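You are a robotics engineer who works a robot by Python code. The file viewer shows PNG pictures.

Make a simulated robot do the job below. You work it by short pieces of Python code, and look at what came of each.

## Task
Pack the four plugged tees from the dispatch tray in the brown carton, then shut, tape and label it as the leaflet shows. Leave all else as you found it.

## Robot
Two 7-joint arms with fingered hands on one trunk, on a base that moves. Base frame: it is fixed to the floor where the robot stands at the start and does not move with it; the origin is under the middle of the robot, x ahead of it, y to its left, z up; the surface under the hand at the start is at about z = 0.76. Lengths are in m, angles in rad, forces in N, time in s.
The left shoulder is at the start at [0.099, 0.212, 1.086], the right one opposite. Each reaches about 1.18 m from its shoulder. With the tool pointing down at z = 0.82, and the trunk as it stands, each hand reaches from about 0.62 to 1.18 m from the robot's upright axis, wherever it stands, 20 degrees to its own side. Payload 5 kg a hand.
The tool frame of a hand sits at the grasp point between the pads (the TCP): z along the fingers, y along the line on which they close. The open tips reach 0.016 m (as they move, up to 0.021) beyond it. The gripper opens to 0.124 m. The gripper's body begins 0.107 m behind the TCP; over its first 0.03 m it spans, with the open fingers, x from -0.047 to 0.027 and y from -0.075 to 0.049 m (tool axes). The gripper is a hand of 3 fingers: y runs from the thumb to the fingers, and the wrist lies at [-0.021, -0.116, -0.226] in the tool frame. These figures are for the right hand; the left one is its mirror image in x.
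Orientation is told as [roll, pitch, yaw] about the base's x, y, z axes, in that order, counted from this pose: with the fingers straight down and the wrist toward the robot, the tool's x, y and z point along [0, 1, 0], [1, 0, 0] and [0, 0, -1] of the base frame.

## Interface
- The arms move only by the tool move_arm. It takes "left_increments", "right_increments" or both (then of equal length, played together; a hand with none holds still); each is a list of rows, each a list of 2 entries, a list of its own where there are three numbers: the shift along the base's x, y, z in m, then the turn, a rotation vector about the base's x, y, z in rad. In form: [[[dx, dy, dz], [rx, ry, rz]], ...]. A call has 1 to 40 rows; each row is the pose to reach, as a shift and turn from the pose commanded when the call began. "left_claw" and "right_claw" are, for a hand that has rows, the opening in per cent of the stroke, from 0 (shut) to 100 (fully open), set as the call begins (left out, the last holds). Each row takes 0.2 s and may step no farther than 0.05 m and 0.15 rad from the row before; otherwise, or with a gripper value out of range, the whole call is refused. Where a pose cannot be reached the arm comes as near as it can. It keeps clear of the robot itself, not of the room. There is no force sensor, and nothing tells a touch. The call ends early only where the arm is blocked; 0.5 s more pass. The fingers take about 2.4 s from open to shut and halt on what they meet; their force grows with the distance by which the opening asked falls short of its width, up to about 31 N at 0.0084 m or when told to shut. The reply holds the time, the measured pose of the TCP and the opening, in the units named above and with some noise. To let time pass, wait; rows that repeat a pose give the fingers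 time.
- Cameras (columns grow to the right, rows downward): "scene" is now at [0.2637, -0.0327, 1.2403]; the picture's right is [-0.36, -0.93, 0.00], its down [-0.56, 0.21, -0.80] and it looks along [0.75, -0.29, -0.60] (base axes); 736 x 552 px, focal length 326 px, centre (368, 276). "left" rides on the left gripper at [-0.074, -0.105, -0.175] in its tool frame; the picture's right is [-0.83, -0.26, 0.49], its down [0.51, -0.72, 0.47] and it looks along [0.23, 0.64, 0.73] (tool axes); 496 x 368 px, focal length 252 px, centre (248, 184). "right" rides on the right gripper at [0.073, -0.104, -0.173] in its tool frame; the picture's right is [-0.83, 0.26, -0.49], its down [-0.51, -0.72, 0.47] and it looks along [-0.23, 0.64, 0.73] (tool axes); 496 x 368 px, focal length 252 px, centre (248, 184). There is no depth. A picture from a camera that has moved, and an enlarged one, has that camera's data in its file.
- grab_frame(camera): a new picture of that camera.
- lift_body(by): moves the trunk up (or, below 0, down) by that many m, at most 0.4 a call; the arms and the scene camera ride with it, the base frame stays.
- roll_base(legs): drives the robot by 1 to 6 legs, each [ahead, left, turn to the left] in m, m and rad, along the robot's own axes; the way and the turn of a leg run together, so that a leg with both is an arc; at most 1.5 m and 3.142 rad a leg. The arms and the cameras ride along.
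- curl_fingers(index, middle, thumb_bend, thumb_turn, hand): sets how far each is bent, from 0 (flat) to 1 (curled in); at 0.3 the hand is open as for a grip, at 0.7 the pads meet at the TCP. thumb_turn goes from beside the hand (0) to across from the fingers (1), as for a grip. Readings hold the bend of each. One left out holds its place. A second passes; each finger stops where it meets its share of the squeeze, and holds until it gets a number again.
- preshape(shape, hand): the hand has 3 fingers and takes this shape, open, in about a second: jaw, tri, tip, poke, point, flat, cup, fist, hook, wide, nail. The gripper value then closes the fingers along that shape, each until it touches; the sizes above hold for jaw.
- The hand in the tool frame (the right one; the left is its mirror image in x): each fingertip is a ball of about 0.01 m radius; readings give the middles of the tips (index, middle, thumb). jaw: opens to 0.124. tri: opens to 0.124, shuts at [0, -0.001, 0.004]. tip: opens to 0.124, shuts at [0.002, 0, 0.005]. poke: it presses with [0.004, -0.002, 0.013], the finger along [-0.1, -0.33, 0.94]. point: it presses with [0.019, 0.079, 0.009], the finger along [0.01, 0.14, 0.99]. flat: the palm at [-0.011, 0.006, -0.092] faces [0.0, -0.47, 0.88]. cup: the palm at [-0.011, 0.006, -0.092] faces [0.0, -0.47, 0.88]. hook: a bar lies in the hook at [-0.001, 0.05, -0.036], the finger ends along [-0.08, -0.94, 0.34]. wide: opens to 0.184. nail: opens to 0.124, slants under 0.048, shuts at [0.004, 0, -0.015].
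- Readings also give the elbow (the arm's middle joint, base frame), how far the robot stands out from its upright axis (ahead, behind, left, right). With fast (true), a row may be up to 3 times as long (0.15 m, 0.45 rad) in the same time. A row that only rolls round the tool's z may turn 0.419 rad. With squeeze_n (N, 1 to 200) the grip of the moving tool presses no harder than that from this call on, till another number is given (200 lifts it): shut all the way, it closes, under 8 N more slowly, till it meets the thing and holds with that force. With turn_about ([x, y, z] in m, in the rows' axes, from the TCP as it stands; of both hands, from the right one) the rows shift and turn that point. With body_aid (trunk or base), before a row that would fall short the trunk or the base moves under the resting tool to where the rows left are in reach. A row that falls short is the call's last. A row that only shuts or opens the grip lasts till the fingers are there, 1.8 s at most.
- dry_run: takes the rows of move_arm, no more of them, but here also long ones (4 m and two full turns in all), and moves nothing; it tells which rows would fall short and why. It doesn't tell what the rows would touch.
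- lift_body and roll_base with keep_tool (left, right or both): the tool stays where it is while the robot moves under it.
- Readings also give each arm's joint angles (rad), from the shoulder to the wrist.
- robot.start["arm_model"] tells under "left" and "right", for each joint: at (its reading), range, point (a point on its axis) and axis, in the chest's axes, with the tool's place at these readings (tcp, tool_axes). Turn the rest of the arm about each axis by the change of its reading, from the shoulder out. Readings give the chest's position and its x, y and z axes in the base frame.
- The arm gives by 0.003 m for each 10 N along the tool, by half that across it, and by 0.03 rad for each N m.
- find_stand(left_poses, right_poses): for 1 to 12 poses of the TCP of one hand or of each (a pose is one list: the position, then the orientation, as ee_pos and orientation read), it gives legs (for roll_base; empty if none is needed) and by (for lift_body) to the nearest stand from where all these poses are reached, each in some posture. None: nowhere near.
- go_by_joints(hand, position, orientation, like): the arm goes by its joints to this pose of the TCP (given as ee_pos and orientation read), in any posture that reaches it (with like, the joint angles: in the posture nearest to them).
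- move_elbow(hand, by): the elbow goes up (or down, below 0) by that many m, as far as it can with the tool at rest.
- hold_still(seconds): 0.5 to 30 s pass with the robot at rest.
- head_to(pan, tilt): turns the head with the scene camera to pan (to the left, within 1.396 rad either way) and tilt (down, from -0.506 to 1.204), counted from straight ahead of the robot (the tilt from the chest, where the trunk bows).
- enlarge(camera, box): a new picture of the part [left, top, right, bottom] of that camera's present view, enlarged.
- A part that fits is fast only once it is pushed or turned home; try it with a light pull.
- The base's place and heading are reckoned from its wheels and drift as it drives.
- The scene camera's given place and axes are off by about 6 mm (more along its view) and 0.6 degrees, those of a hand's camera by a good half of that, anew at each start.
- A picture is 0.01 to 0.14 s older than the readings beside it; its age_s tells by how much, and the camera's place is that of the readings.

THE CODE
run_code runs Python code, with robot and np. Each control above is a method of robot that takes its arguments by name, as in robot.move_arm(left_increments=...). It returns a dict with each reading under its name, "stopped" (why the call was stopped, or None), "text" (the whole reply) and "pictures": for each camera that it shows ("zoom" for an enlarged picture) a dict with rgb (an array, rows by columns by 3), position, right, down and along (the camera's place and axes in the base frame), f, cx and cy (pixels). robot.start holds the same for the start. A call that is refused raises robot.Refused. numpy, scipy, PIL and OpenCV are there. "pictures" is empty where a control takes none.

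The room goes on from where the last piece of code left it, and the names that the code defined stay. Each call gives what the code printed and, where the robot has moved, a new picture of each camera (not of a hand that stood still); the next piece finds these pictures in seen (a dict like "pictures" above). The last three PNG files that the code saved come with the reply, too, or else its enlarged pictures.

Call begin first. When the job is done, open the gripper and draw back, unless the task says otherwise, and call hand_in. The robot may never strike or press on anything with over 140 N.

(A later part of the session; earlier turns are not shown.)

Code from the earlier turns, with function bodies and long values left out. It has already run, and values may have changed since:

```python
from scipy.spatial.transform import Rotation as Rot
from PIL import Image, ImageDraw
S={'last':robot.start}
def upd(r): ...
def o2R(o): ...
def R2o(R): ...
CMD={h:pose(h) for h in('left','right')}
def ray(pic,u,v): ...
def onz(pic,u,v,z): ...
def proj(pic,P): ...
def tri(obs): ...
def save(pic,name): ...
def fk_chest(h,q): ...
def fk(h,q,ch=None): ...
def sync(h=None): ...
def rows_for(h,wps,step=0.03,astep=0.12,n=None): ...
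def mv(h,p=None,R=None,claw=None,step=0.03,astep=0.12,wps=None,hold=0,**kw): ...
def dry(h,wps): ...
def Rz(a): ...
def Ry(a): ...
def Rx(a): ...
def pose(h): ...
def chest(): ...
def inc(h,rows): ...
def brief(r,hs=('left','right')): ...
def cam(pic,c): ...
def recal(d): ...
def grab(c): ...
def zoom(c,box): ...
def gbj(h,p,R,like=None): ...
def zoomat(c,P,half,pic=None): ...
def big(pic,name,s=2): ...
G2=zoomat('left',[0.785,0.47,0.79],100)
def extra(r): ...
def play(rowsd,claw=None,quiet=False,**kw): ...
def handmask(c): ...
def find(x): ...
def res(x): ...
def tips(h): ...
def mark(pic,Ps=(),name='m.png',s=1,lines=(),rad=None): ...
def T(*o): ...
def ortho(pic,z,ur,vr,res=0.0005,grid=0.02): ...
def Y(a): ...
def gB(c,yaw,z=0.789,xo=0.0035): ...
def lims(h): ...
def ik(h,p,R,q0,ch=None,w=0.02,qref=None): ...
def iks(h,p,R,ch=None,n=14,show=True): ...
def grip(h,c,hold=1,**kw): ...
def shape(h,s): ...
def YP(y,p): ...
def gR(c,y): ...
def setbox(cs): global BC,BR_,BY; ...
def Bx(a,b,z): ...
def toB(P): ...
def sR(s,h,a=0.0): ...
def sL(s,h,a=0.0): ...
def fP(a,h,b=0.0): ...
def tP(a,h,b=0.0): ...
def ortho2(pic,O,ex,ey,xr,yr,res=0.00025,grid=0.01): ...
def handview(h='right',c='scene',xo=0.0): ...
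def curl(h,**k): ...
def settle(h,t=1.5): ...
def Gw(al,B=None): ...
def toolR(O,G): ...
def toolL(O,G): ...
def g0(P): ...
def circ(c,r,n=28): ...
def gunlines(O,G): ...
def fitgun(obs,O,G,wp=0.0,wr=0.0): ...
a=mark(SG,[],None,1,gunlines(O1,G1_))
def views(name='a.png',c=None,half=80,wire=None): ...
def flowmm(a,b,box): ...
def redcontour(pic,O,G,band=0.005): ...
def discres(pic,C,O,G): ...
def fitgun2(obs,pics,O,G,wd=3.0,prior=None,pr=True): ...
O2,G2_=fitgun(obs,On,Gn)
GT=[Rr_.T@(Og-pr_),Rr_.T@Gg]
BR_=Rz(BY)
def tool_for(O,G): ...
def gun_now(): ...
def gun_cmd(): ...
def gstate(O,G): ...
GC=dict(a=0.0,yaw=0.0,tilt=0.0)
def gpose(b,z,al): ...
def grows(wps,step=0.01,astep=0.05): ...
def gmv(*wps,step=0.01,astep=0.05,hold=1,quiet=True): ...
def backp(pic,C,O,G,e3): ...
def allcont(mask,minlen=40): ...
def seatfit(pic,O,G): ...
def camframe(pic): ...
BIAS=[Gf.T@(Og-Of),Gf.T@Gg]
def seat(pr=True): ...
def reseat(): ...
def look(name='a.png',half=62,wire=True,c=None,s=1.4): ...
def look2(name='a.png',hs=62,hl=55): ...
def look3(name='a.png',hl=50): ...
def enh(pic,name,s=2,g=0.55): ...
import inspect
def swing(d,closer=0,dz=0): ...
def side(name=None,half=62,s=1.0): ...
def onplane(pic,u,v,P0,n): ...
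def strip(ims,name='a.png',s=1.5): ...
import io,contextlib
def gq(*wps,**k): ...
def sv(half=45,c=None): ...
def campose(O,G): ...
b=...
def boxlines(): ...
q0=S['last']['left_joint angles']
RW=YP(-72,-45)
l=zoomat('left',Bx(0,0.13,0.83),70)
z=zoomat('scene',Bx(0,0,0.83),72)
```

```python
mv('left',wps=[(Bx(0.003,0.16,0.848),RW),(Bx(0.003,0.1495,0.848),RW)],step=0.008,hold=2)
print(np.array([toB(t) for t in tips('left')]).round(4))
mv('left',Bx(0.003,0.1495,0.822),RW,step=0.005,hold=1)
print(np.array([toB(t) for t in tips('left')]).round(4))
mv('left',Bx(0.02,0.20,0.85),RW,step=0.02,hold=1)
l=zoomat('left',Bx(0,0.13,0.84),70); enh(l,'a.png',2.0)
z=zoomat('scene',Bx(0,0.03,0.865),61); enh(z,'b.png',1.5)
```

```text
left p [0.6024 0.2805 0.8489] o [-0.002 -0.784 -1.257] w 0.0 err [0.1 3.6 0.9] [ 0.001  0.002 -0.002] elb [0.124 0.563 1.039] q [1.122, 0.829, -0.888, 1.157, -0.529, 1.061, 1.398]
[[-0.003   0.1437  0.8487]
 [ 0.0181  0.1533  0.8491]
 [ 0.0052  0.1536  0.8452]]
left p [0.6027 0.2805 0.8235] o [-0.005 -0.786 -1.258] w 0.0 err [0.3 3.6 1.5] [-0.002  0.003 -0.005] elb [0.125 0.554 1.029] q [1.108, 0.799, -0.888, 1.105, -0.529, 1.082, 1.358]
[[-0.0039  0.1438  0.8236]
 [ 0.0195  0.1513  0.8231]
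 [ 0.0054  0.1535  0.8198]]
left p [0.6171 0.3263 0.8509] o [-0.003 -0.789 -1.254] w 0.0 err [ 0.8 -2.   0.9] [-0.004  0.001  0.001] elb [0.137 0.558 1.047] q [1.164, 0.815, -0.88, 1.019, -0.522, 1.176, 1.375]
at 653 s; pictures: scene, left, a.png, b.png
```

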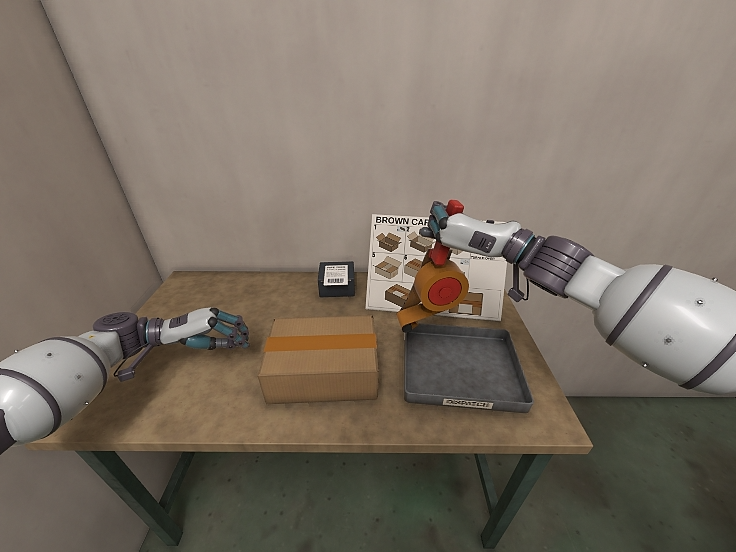

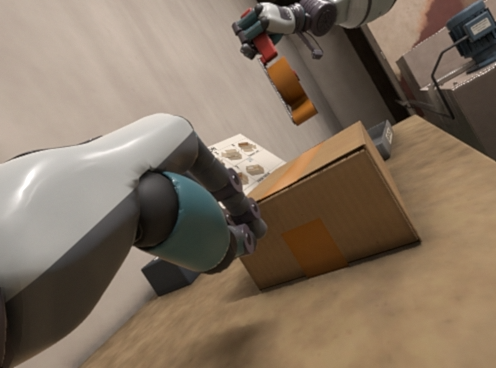

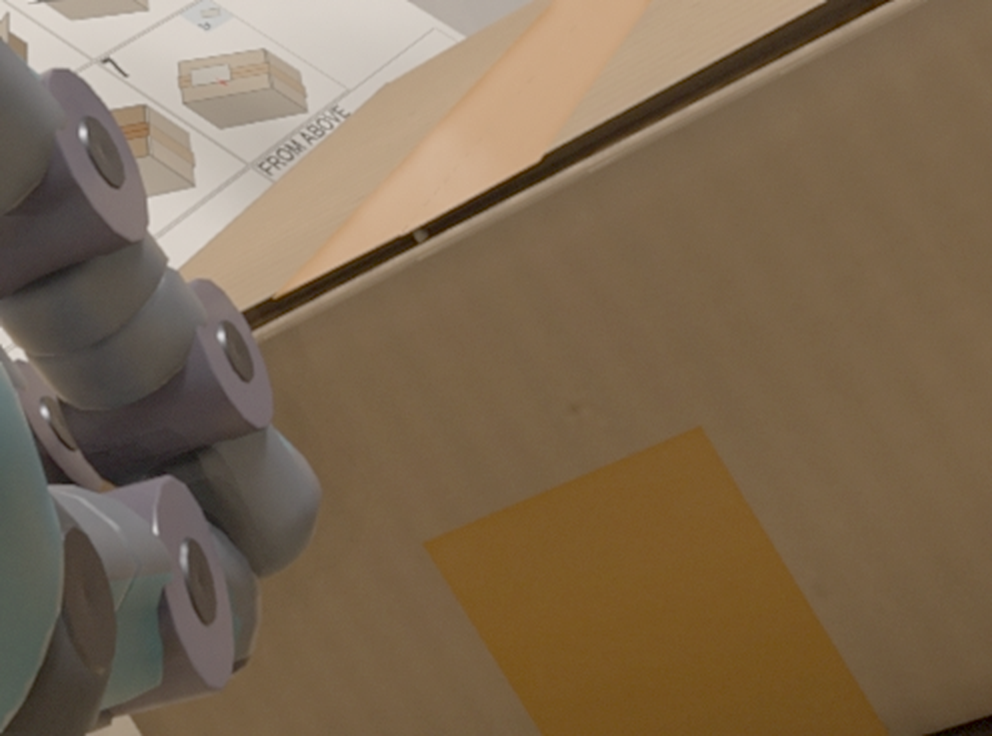

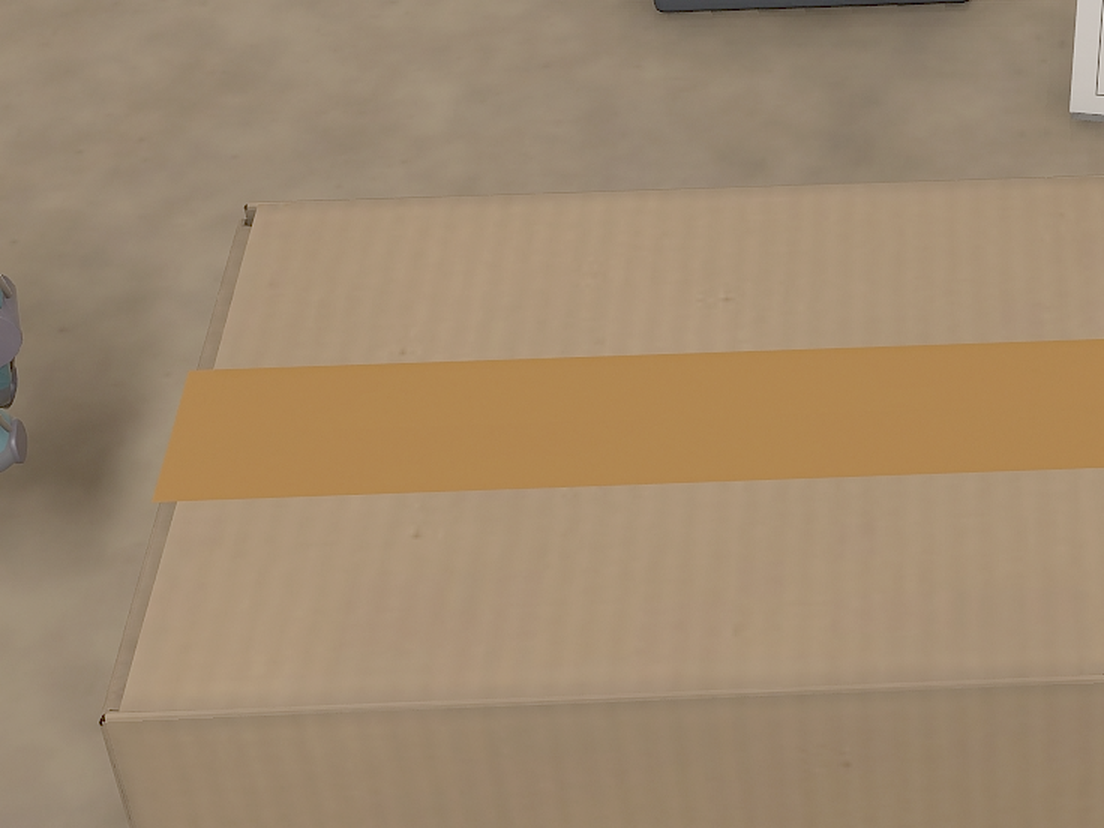

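```python
PL,RL=swing(28,0.10,-0.03)
mv('left',wps=[(Bx(-0.03,0.26,0.89),RW),(np.array([0.48,0.45,0.90]),YP(-30,-48)),swing(10,0.06,0),(PL,RL)],claw=30,hold=1)
O,G=look('a.png',half=70)
print(gstate(*gun_cmd())); print(gstate(*gun_now()))
```

```text
left p [0.4379 0.3727 0.8507] o [-0.226 -0.88   0.315] w 0.0365 err [ 1.1 -0.8  0.7] [-0.005  0.004 -0.001] elb [-0.253  0.364  0.844] q [0.031, 0.284, 0.145, 2.128, -0.284, -0.281, 0.737]
seat a -0.0056 b -0.1961 z 0.9295 | al 101.0 yaw 7.2 tilt -0.2 | slip mm [  0.9   5.4 -14. ] deg [ 5.6 -3.5 -1.1] [120, 62, 41] 22.5
a 0.0110 b -0.1900 z 0.9300 | al 103.0 yaw 1.0 tilt 1.8
a 0.0100 b -0.1879 z 0.9312 | al 103.2 yaw 1.0 tilt 1.7
at 659 s; pictures: scene, left, a.png
```

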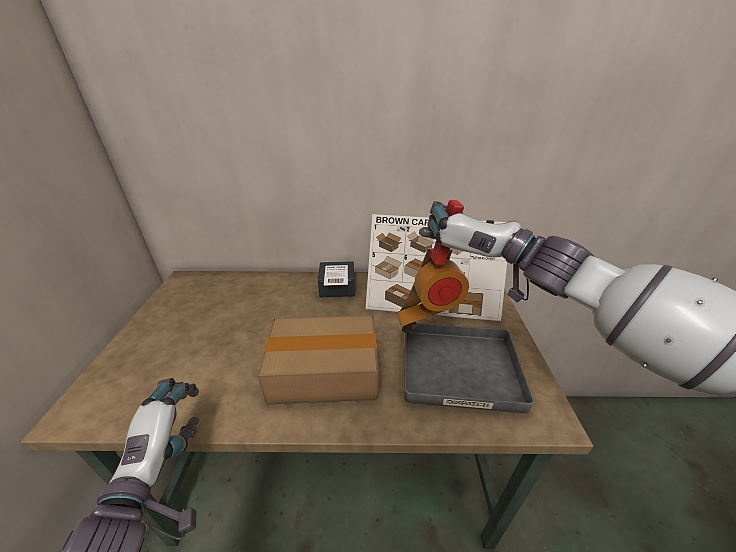

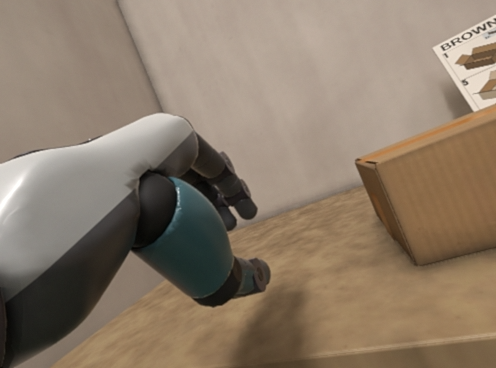

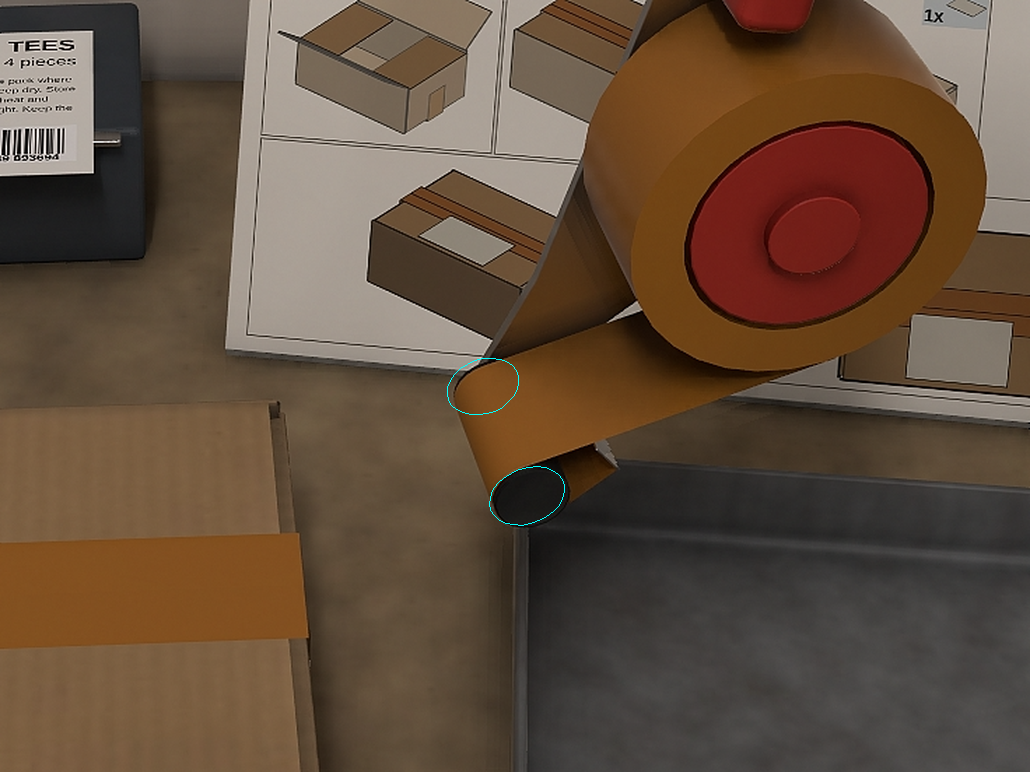

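```python
gq((-0.1,0.93,95),(0.10,0.91,85),step=0.025,astep=0.08)
O,G=seat()
zs=zoomat('scene',O+G@[0.055,0.03,0],62); zl=zoomat('left',O+G@[0.07,0.03,0],85)
mark(zs,[],'a.png',1.5,gunlines(O,G)[:6]); mark(zl,[],'b.png',2,gunlines(O,G)[:6]);
```

```text
(0.1, 0.91, 85) ok | dev b -3.7 z -0.1 al -1.4 | edge [-0.0486 -0.0409] D 0.0636
seat a -0.0021 b 0.0960 z 0.9099 | al 83.6 yaw 5.8 tilt -1.4 | slip mm [  0.8   5.5 -12.9] deg [ 5.2 -3.  -1. ] [128, 66, 40] 17.8
at 662 s; pictures: scene, right, a.png, b.png
```

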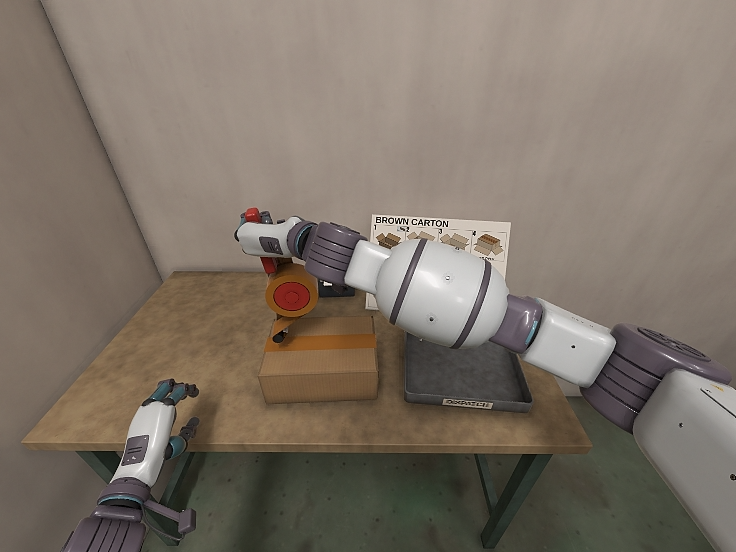

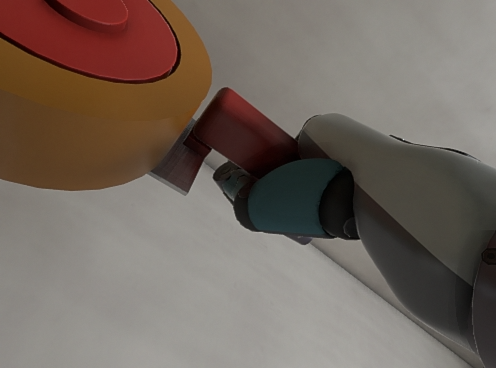

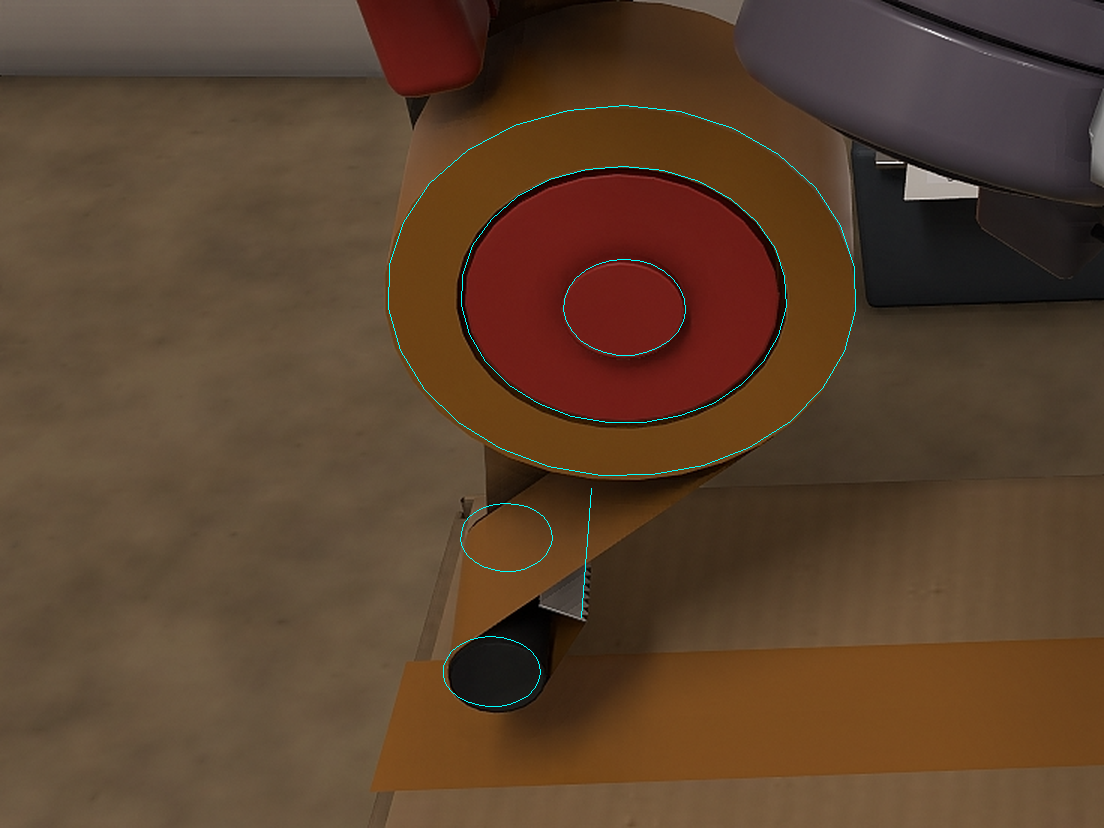

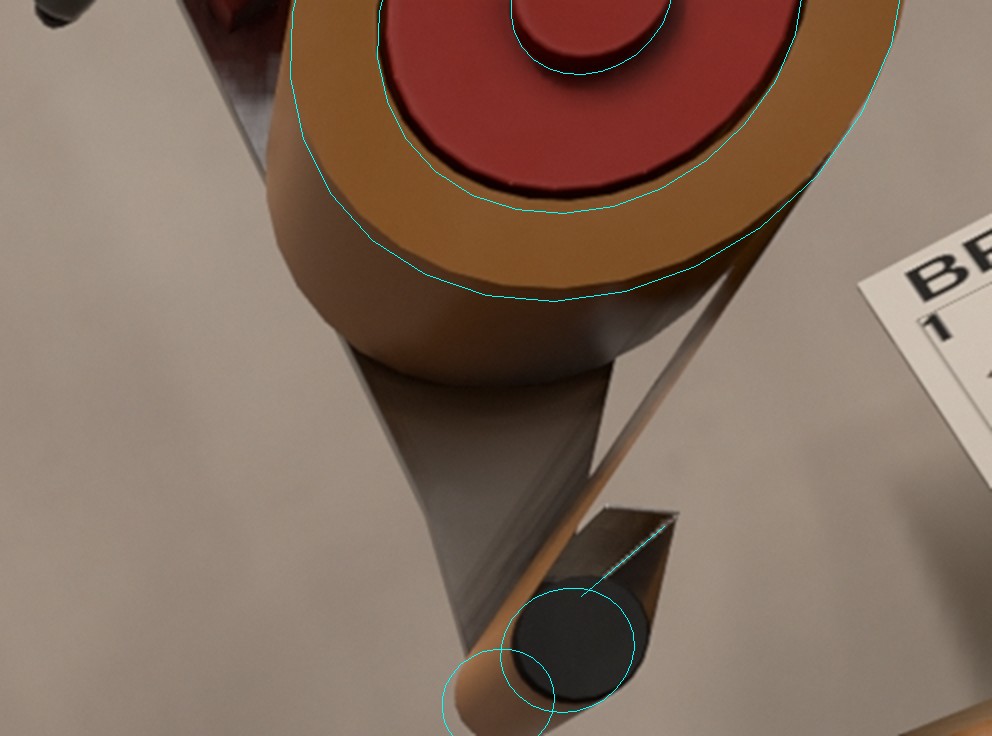

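```python
obs=[(zs,1.5,'roller',499,677),(zs,1.5,'blade',586,620),(zs,1.5,'hub',625,310),(zl,2,'roller',582,640),(zl,2,'blade',680,513)]
O2,G2=fitgun2(obs,[zs],O,G,prior=lambda P,Q: np.degrees(Rot.from_matrix(Q@G.T).as_rotvec())*0.5)
print(gstate(O2,G2)); print(gstate(O,G)); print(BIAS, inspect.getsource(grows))
a=np.array(mark(zs,[],None,1,gunlines(O2,G2)[:6])); b=np.array(mark(zl,[],None,1.5,gunlines(O2,G2)[:6])); Image.fromarray(np.hstack([a,b])).save('a.png')
```

```text
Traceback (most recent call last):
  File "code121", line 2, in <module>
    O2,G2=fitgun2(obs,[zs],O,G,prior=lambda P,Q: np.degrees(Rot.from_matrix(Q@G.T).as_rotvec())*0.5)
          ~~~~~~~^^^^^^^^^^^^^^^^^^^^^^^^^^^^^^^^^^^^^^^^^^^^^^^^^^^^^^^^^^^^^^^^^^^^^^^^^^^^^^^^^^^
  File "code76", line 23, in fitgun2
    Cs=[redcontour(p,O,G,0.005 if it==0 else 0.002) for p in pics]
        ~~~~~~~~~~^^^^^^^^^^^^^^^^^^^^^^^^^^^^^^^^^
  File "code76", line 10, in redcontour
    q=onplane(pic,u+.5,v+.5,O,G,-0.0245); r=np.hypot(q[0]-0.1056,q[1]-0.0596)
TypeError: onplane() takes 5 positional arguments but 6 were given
at 662 s; pictures: none, as the robot has not moved
```

```python
onplane3=onplane
def onplane(pic,u,v,O,G,e3): return G.T@(onplane3(pic,u,v,O+G@[0,0,e3],G[:,2])-O)
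O2,G2=fitgun2(obs,[zs],O,G,prior=lambda P,Q: np.degrees(Rot.from_matrix(Q@G.T).as_rotvec())*0.5)
print(gstate(O2,G2)); print(gstate(O,G)); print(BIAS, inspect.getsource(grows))
a=np.array(mark(zs,[],None,1,gunlines(O2,G2)[:6])); b=np.array(mark(zl,[],None,1.5,gunlines(O2,G2)[:6])); Image.fromarray(np.hstack([a,b])).save('a.png')
```

```text
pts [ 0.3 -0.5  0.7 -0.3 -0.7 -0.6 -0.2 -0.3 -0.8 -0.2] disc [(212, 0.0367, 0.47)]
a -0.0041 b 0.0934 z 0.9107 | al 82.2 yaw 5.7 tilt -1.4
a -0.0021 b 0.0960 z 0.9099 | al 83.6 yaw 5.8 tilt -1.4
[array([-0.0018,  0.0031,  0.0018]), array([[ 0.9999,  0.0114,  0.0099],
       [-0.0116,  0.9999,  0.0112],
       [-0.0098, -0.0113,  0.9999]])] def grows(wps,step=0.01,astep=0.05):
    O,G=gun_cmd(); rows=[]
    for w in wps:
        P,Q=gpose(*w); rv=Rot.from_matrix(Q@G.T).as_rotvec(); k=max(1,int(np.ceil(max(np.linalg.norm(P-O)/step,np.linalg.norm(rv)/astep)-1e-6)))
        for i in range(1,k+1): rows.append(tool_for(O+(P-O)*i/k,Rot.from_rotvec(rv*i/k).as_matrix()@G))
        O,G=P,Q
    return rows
at 662 s; pictures: a.png
```

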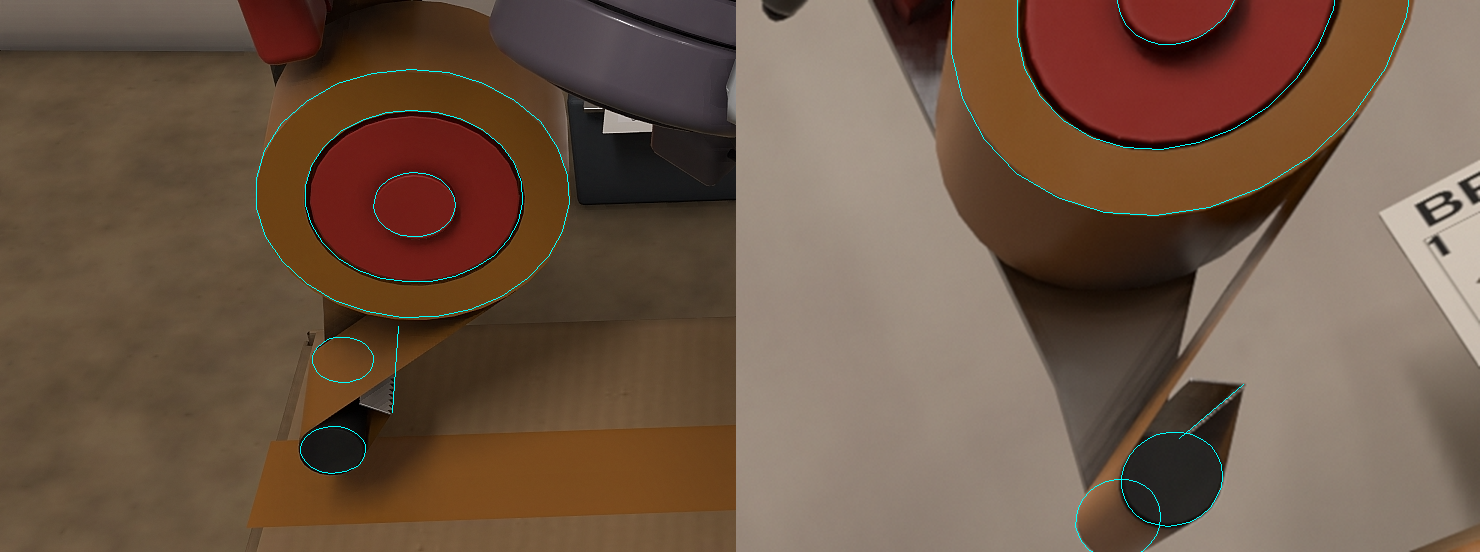

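```python
p,R=CMD['right']; GT[0]=R.T@(O2-p); GT[1]=R.T@G2
GC.update(a=-0.002,yaw=0.0,tilt=0.0)
print(dry('right',[tool_for(*gpose(*w)) for w in[(-0.05,0.92,95),(-0.165,0.91,103),(-0.165,0.815,103),(-0.125,0.815,103),(-0.125,0.88,100),(0,0.87,75),(0.13,0.87,45),(0.14,0.84,30),(0.13,0.808,36),(0.125,0.808,55)]]))
gq((-0.05,0.92,95),(-0.165,0.91,103),(-0.165,0.85,103),step=0.02,astep=0.08)
O,G=look('a.png',half=62)
```

```text
every row is in reach
right fingertips at the last pose, as now bent (base frame): [[0.679, 0.177, 1.038], [0.672, 0.194, 1.055], [0.706, 0.194, 0.984]]
(-0.165, 0.85, 103) ok | dev b -2.7 z -1.6 al 0.3 | edge [-0.0603 -0.2937] D 0.2998
seat a -0.0013 b -0.1677 z 0.8484 | al 103.2 yaw 0.0 tilt -0.3 | slip mm [  0.7   7.9 -13. ] deg [ 5.3 -3.  -1.8] [121, 62, 41] 20.3
at 666 s; pictures: scene, right, a.png
```

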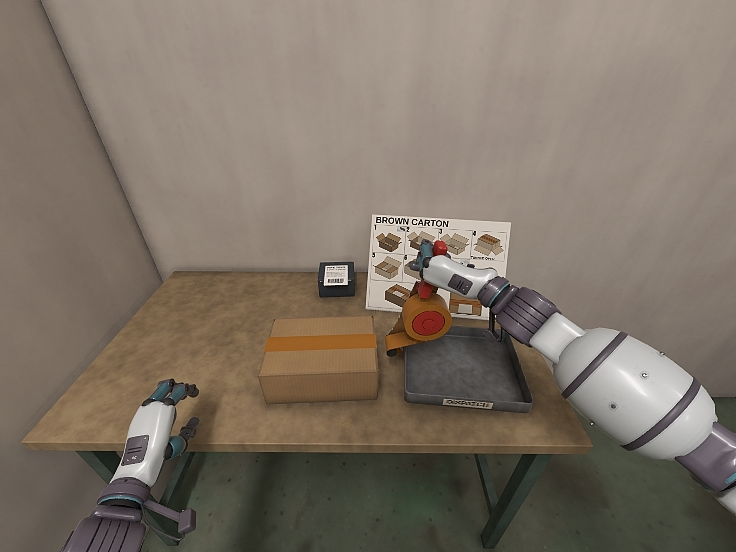

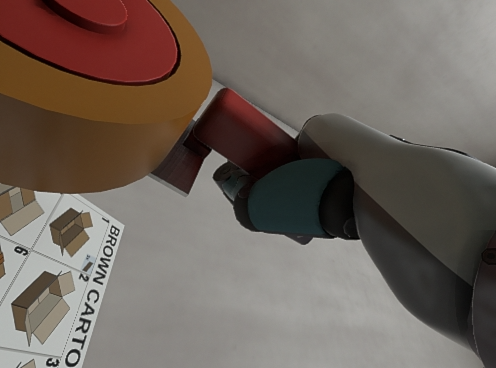

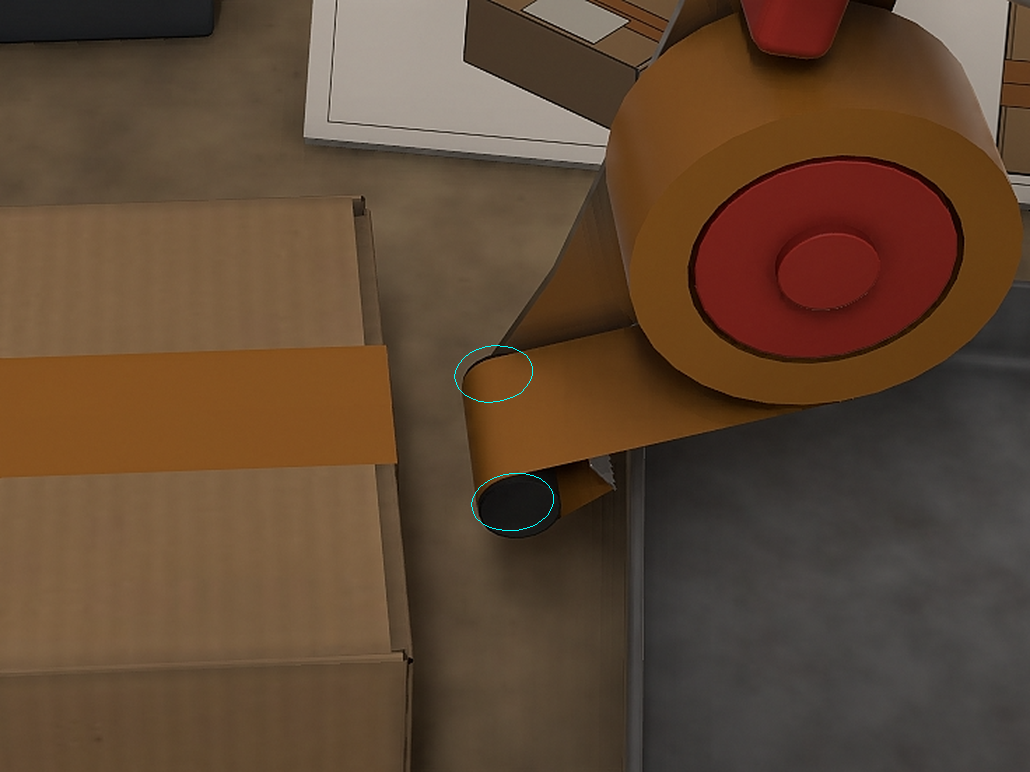

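```python
print([toB(onz(S['zs'],u/1.4,v/1.4,0.866)).round(4) for u,v in[(387,346),(396,463),(0,358),(0,477)]])
GC['a']=-0.0005
gq((-0.16,0.816,104))
gq((-0.143,0.816,104),step=0.006)
gq((-0.133,0.816,104),step=0.005)
gq((-0.122,0.816,104),step=0.005,hold=3)
O,G=look('a.png',half=62)
```

```text
[array([ 0.0205, -0.1344,  0.866 ]), array([-0.0266, -0.1335,  0.866 ]), array([ 0.0218, -0.0184,  0.866 ]), array([-0.0258, -0.0205,  0.866 ])]
(-0.16, 0.816, 104) ok | dev b -2.6 z -0.0 al 0.1 | edge [-0.0321 -0.2957] D 0.2974
(-0.143, 0.816, 104) ok | dev b -2.2 z -0.0 al 0.2 | edge [-0.0284 -0.2787] D 0.2802
(-0.133, 0.816, 104) ok | dev b -10.6 z -3.2 al -1.5 | edge [-0.0163 -0.2786] D 0.2791
(-0.122, 0.816, 104) ok | dev b -21.5 z -6.3 al -4.1 | edge [-0.0008 -0.2795] D 0.2795
seat a -0.0028 b -0.1434 z 0.8097 | al 100.0 yaw 0.4 tilt -1.1 | slip mm [  0.5  21.6 -15.9] deg [ 5.3 -4.1 -5. ] [123, 56, 49] 22.6
at 671 s; pictures: scene, right, a.png
```

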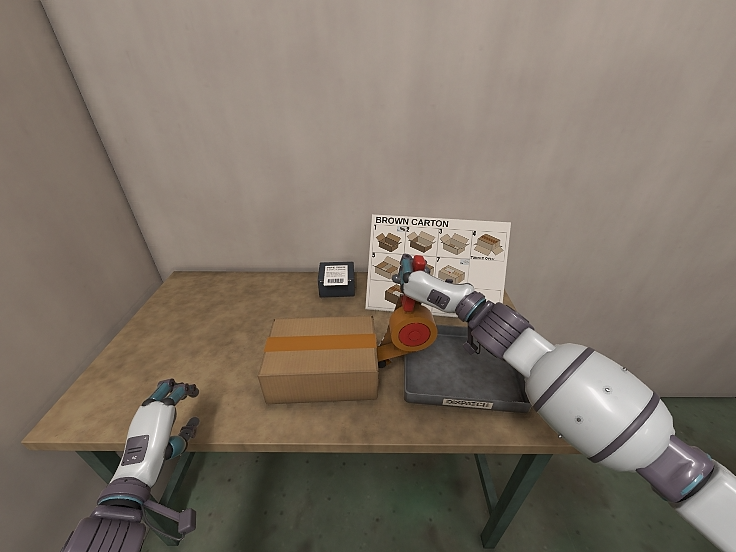

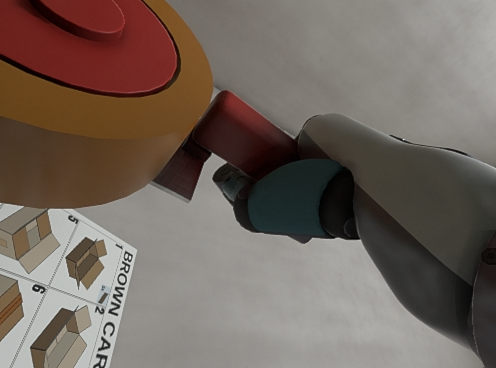

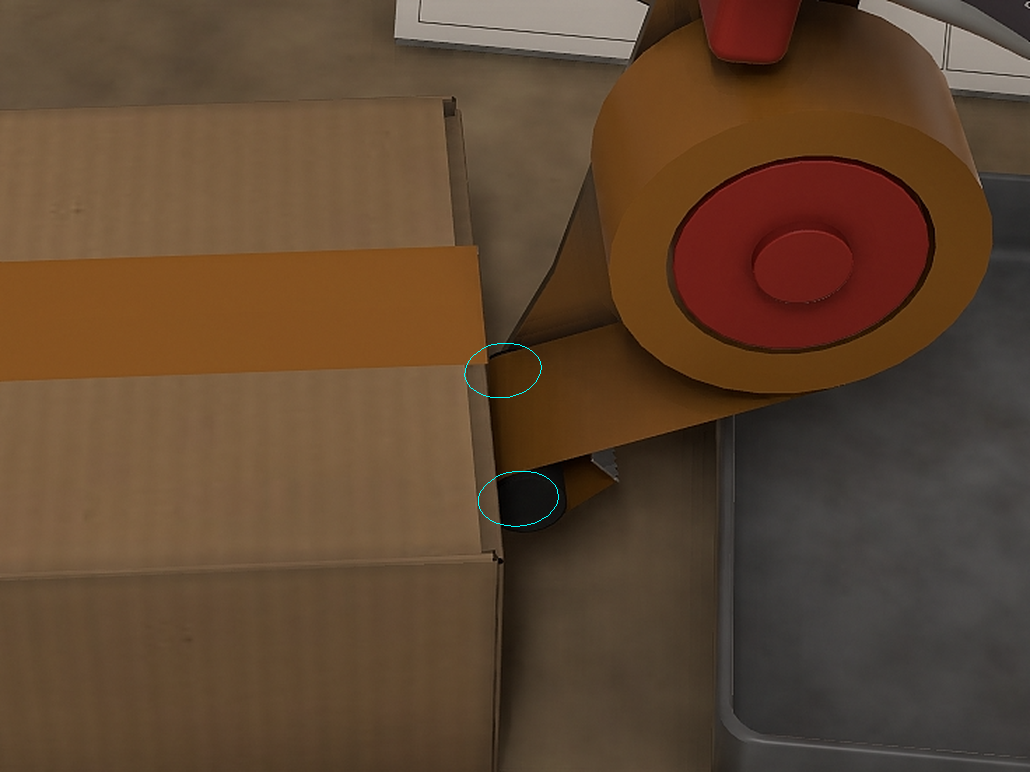

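```python
gq((-0.122,0.836,104),step=0.004,hold=1)
O,G=look('a.png',half=62)
```

```text
(-0.122, 0.836, 104) ok | dev b -21.0 z -6.4 al -4.0 | edge [-0.0208 -0.2756] D 0.2763
seat a -0.0022 b -0.1432 z 0.8296 | al 100.0 yaw 0.6 tilt -0.6 | slip mm [  1.   21.1 -14.3] deg [ 5.2 -3.6 -4.9] [127, 51, 50] 24.9
at 673 s; pictures: scene, right, a.png
```

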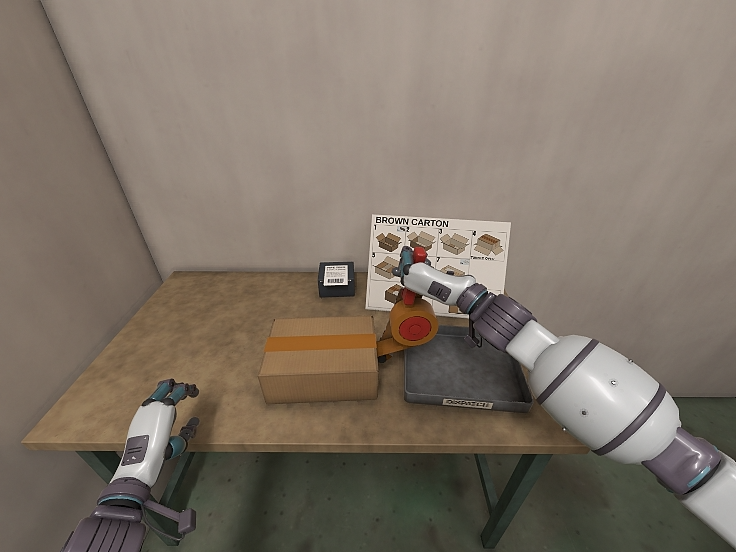

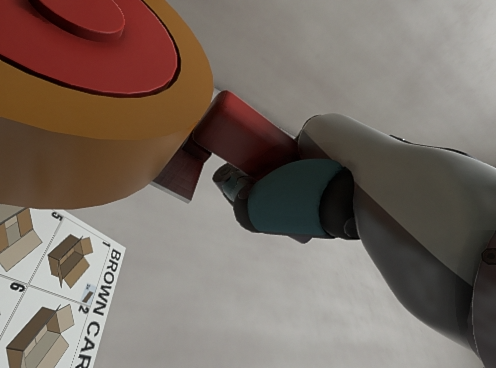

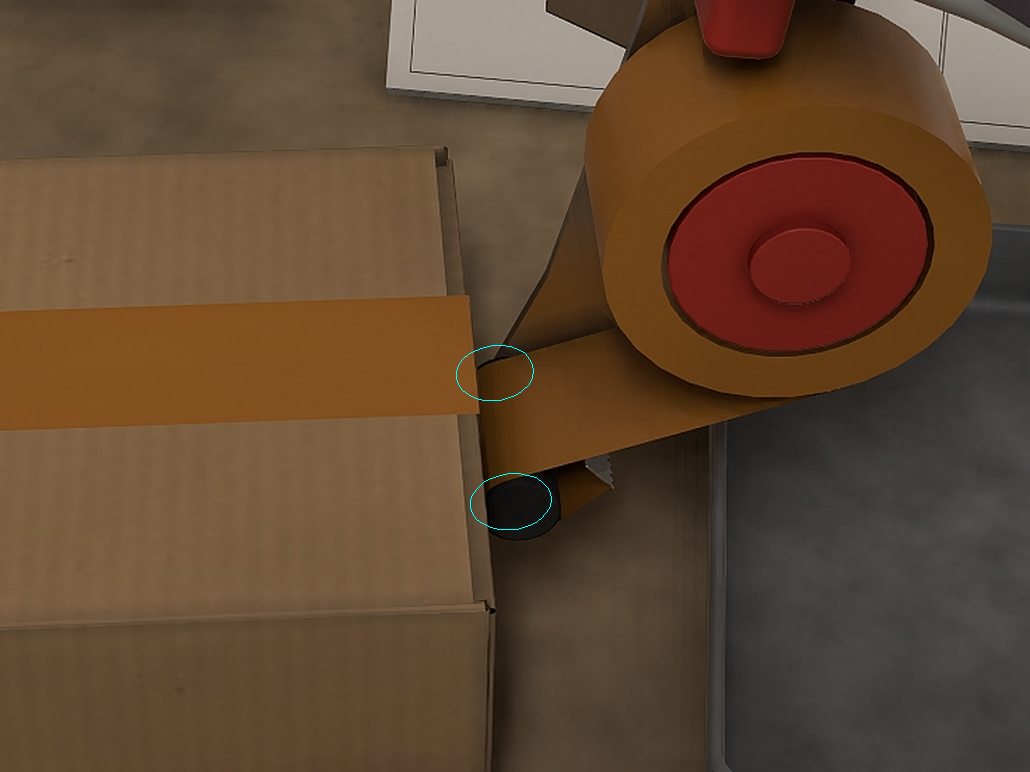

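```python
def wrist():
    p,R=pose('right'); pc,Rc=CMD['right']; return np.round(BR_.T@Rot.from_matrix(R@Rc.T).as_rotvec(),4), np.round(BR_.T@(p-pc)*1e3,1)
def sz(c=None,half=61):
    O,G=gun_now(); z=zoomat('scene',O if c is None else c,half); S['zs']=z; a=z['rgb'].astype(np.uint8); return a[140:420,200:560]
ims=[]
gq((-0.122,0.822,104),step=0.005); print(wrist())
gq((-0.113,0.822,105),step=0.004,hold=3); print(wrist()); ims.append(sz(Bx(0,-0.15,0.812)))
gq((-0.105,0.823,106),step=0.004,hold=3); print(wrist()); ims.append(sz(Bx(0,-0.15,0.812)))
strip(ims,s=2)
```

```text
(-0.122, 0.822, 104) ok | dev b -21.3 z -6.8 al -4.0 | edge [-0.0063 -0.2783] D 0.2784
(array([-0.0114, -0.0007,  0.0003]), array([-0. , -1. , -0.3]))
(-0.113, 0.822, 105) ok | dev b -33.3 z -11.6 al -6.4 | edge [ 0.0046 -0.2817] D 0.2817
(array([-0.0351,  0.0025,  0.0113]), array([ 0.4, -1.9, -0.3]))
(-0.105, 0.823, 106) ok | dev b -40.3 z -14.6 al -8.0 | edge [ 0.01   -0.2814] D 0.2816
(array([-0.0477,  0.0036,  0.0186]), array([ 0.7, -3. , -0.3]))
at 677 s; pictures: scene, right, a.png
```

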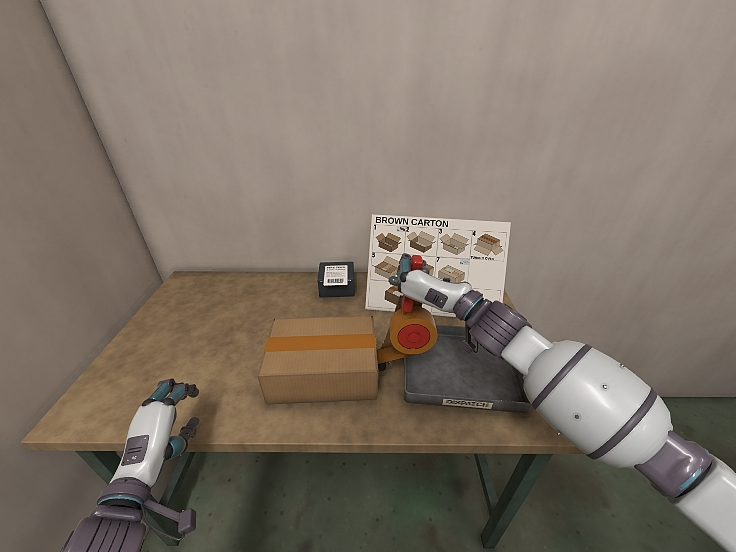

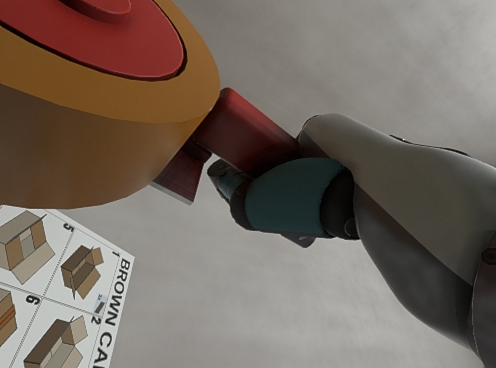

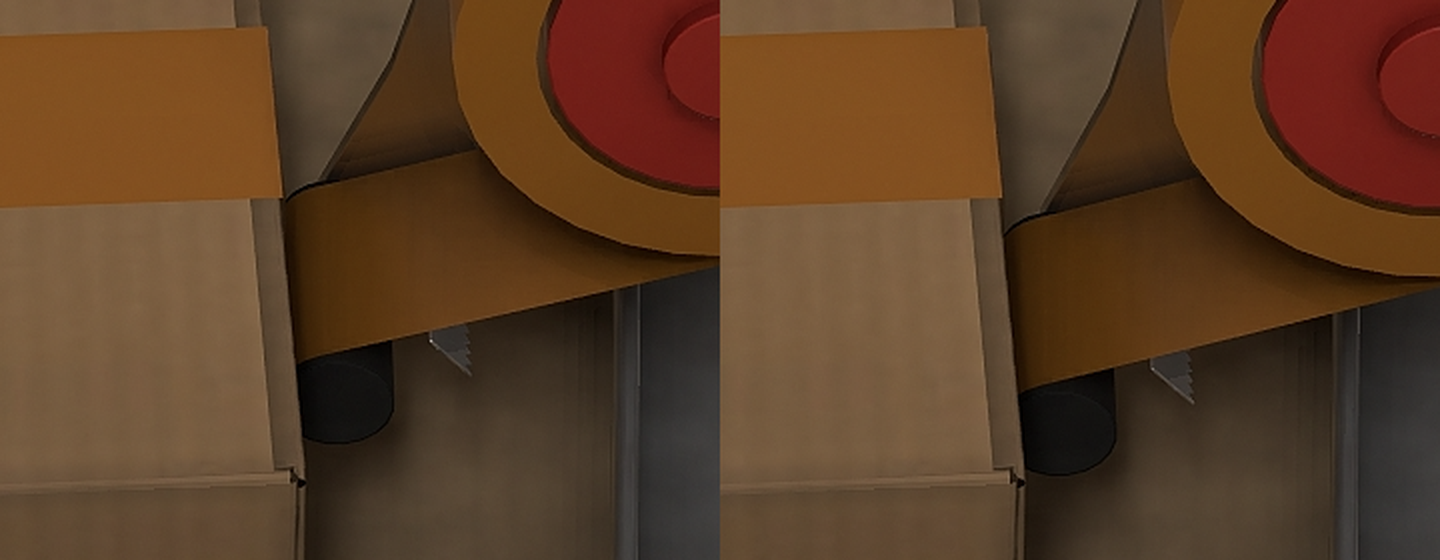

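```python
def gs(*wps,**k):
    with contextlib.redirect_stdout(io.StringIO()): r=gmv(*wps,**k)
    O,G=seat(False); w,d=wrist()
    print(wps[-1],'ok' if S['ok'] else 'STOP','|',gstate(O,G),'| wrist',w,d); return O,G
seat()
gs((-0.109,0.823,106),step=0.004)
gs((-0.109,0.845,106),step=0.005)
gs((-0.109,0.866,106),step=0.005)
O,G=look('a.png',half=62)
```

```text
seat a -0.0113 b -0.1452 z 0.8085 | al 98.0 yaw -3.8 tilt -3.3 | slip mm [  0.   31.1 -20.3] deg [-0.5 -4.9 -7.3] [126, 65, 42] 15.8
(-0.109, 0.823, 106) ok | a -0.0100 b -0.1461 z 0.8105 | al 98.8 yaw -4.6 tilt -3.3 | wrist [-0.0454  0.001   0.0168] [-0.  -1.9 -0.8]
(-0.109, 0.845, 106) ok | a -0.0093 b -0.1463 z 0.8308 | al 98.7 yaw -4.9 tilt -3.1 | wrist [-0.0425  0.0022  0.0161] [ 0.1 -3.1 -1.4]
(-0.109, 0.866, 106) ok | a -0.0072 b -0.1475 z 0.8523 | al 98.9 yaw -5.1 tilt -3.3 | wrist [-0.0425  0.0022  0.0161] [-0.9 -3.4 -0.8]
seat a -0.0068 b -0.1474 z 0.8524 | al 98.9 yaw -5.1 tilt -3.2 | slip mm [ -0.4  28.5 -19. ] deg [-1.5 -4.6 -6.7] [137, 63, 42] 12.2
at 680 s; pictures: scene, right, a.png
```

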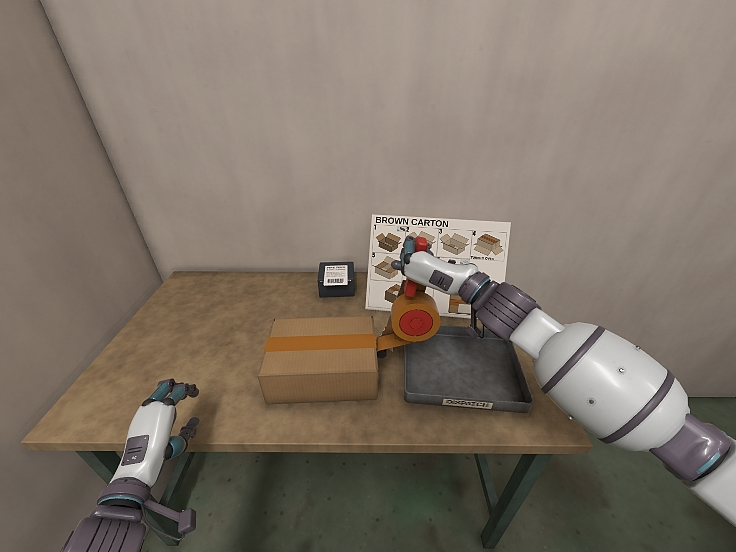

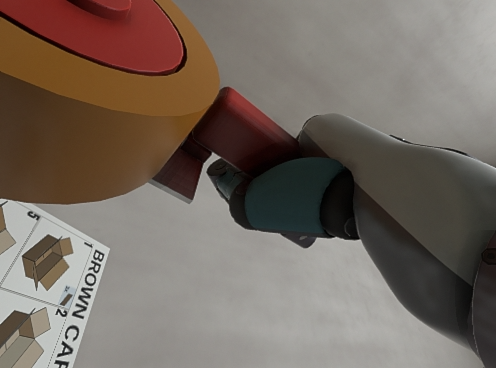

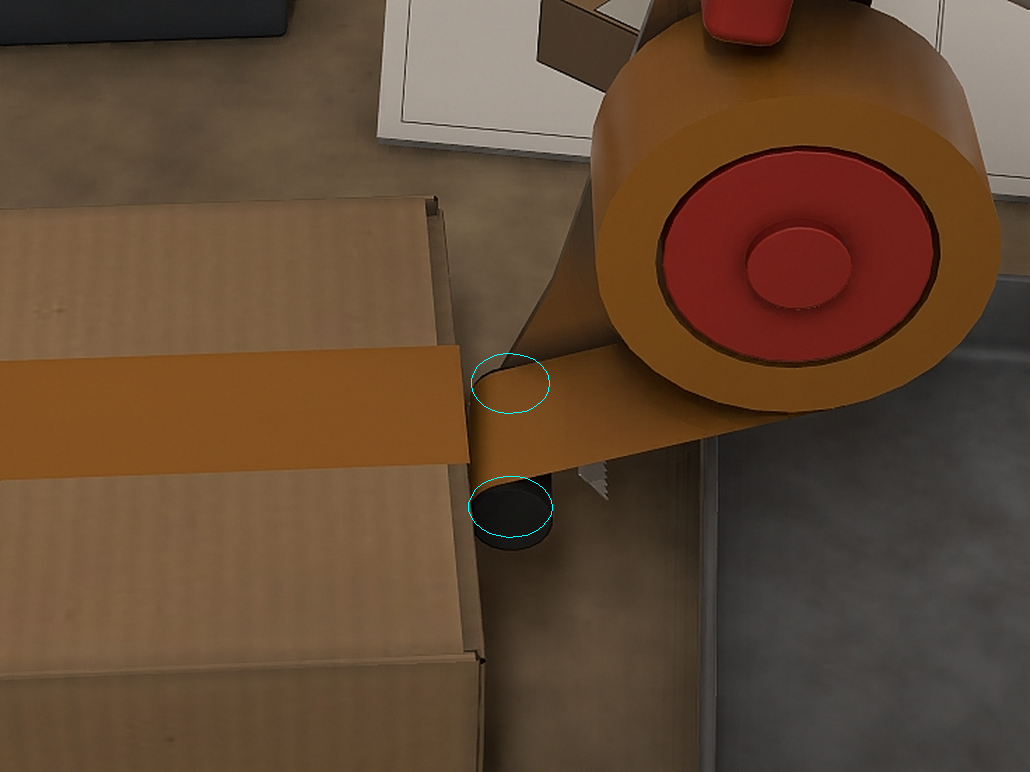

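```python
GC.update(a=0.005,yaw=3.0,tilt=2.0)
gs((-0.111,0.871,106),step=0.003)
gs((-0.118,0.876,105),step=0.003)
gs((-0.118,0.879,103),step=0.003)
O,G=look('a.png',half=62)
```

```text
(-0.111, 0.871, 106) ok | a -0.0042 b -0.1467 z 0.8567 | al 99.4 yaw -2.3 tilt -2.1 | wrist [-0.0408  0.008   0.0143] [ 0.4 -2.4 -1.4]
(-0.118, 0.876, 105) ok | a -0.0023 b -0.1355 z 0.8716 | al 102.3 yaw -3.8 tilt -2.2 | wrist [-0.0138  0.0057  0.0056] [-0.4 -0.5  1.9]
(-0.118, 0.879, 103) ok | a 0.0041 b -0.1209 z 0.8773 | al 103.4 yaw -5.4 tilt -1.5 | wrist [ 0.0051 -0.0006 -0.0058] [-0.7  0.2 -0.8]
seat a 0.0039 b -0.1210 z 0.8773 | al 103.4 yaw -5.4 tilt -1.6 | slip mm [ -0.5   8.9 -17.6] deg [-3.8 -4.6 -2.2] [102, 76, 35] 11.7
at 683 s; pictures: scene, right, a.png
```

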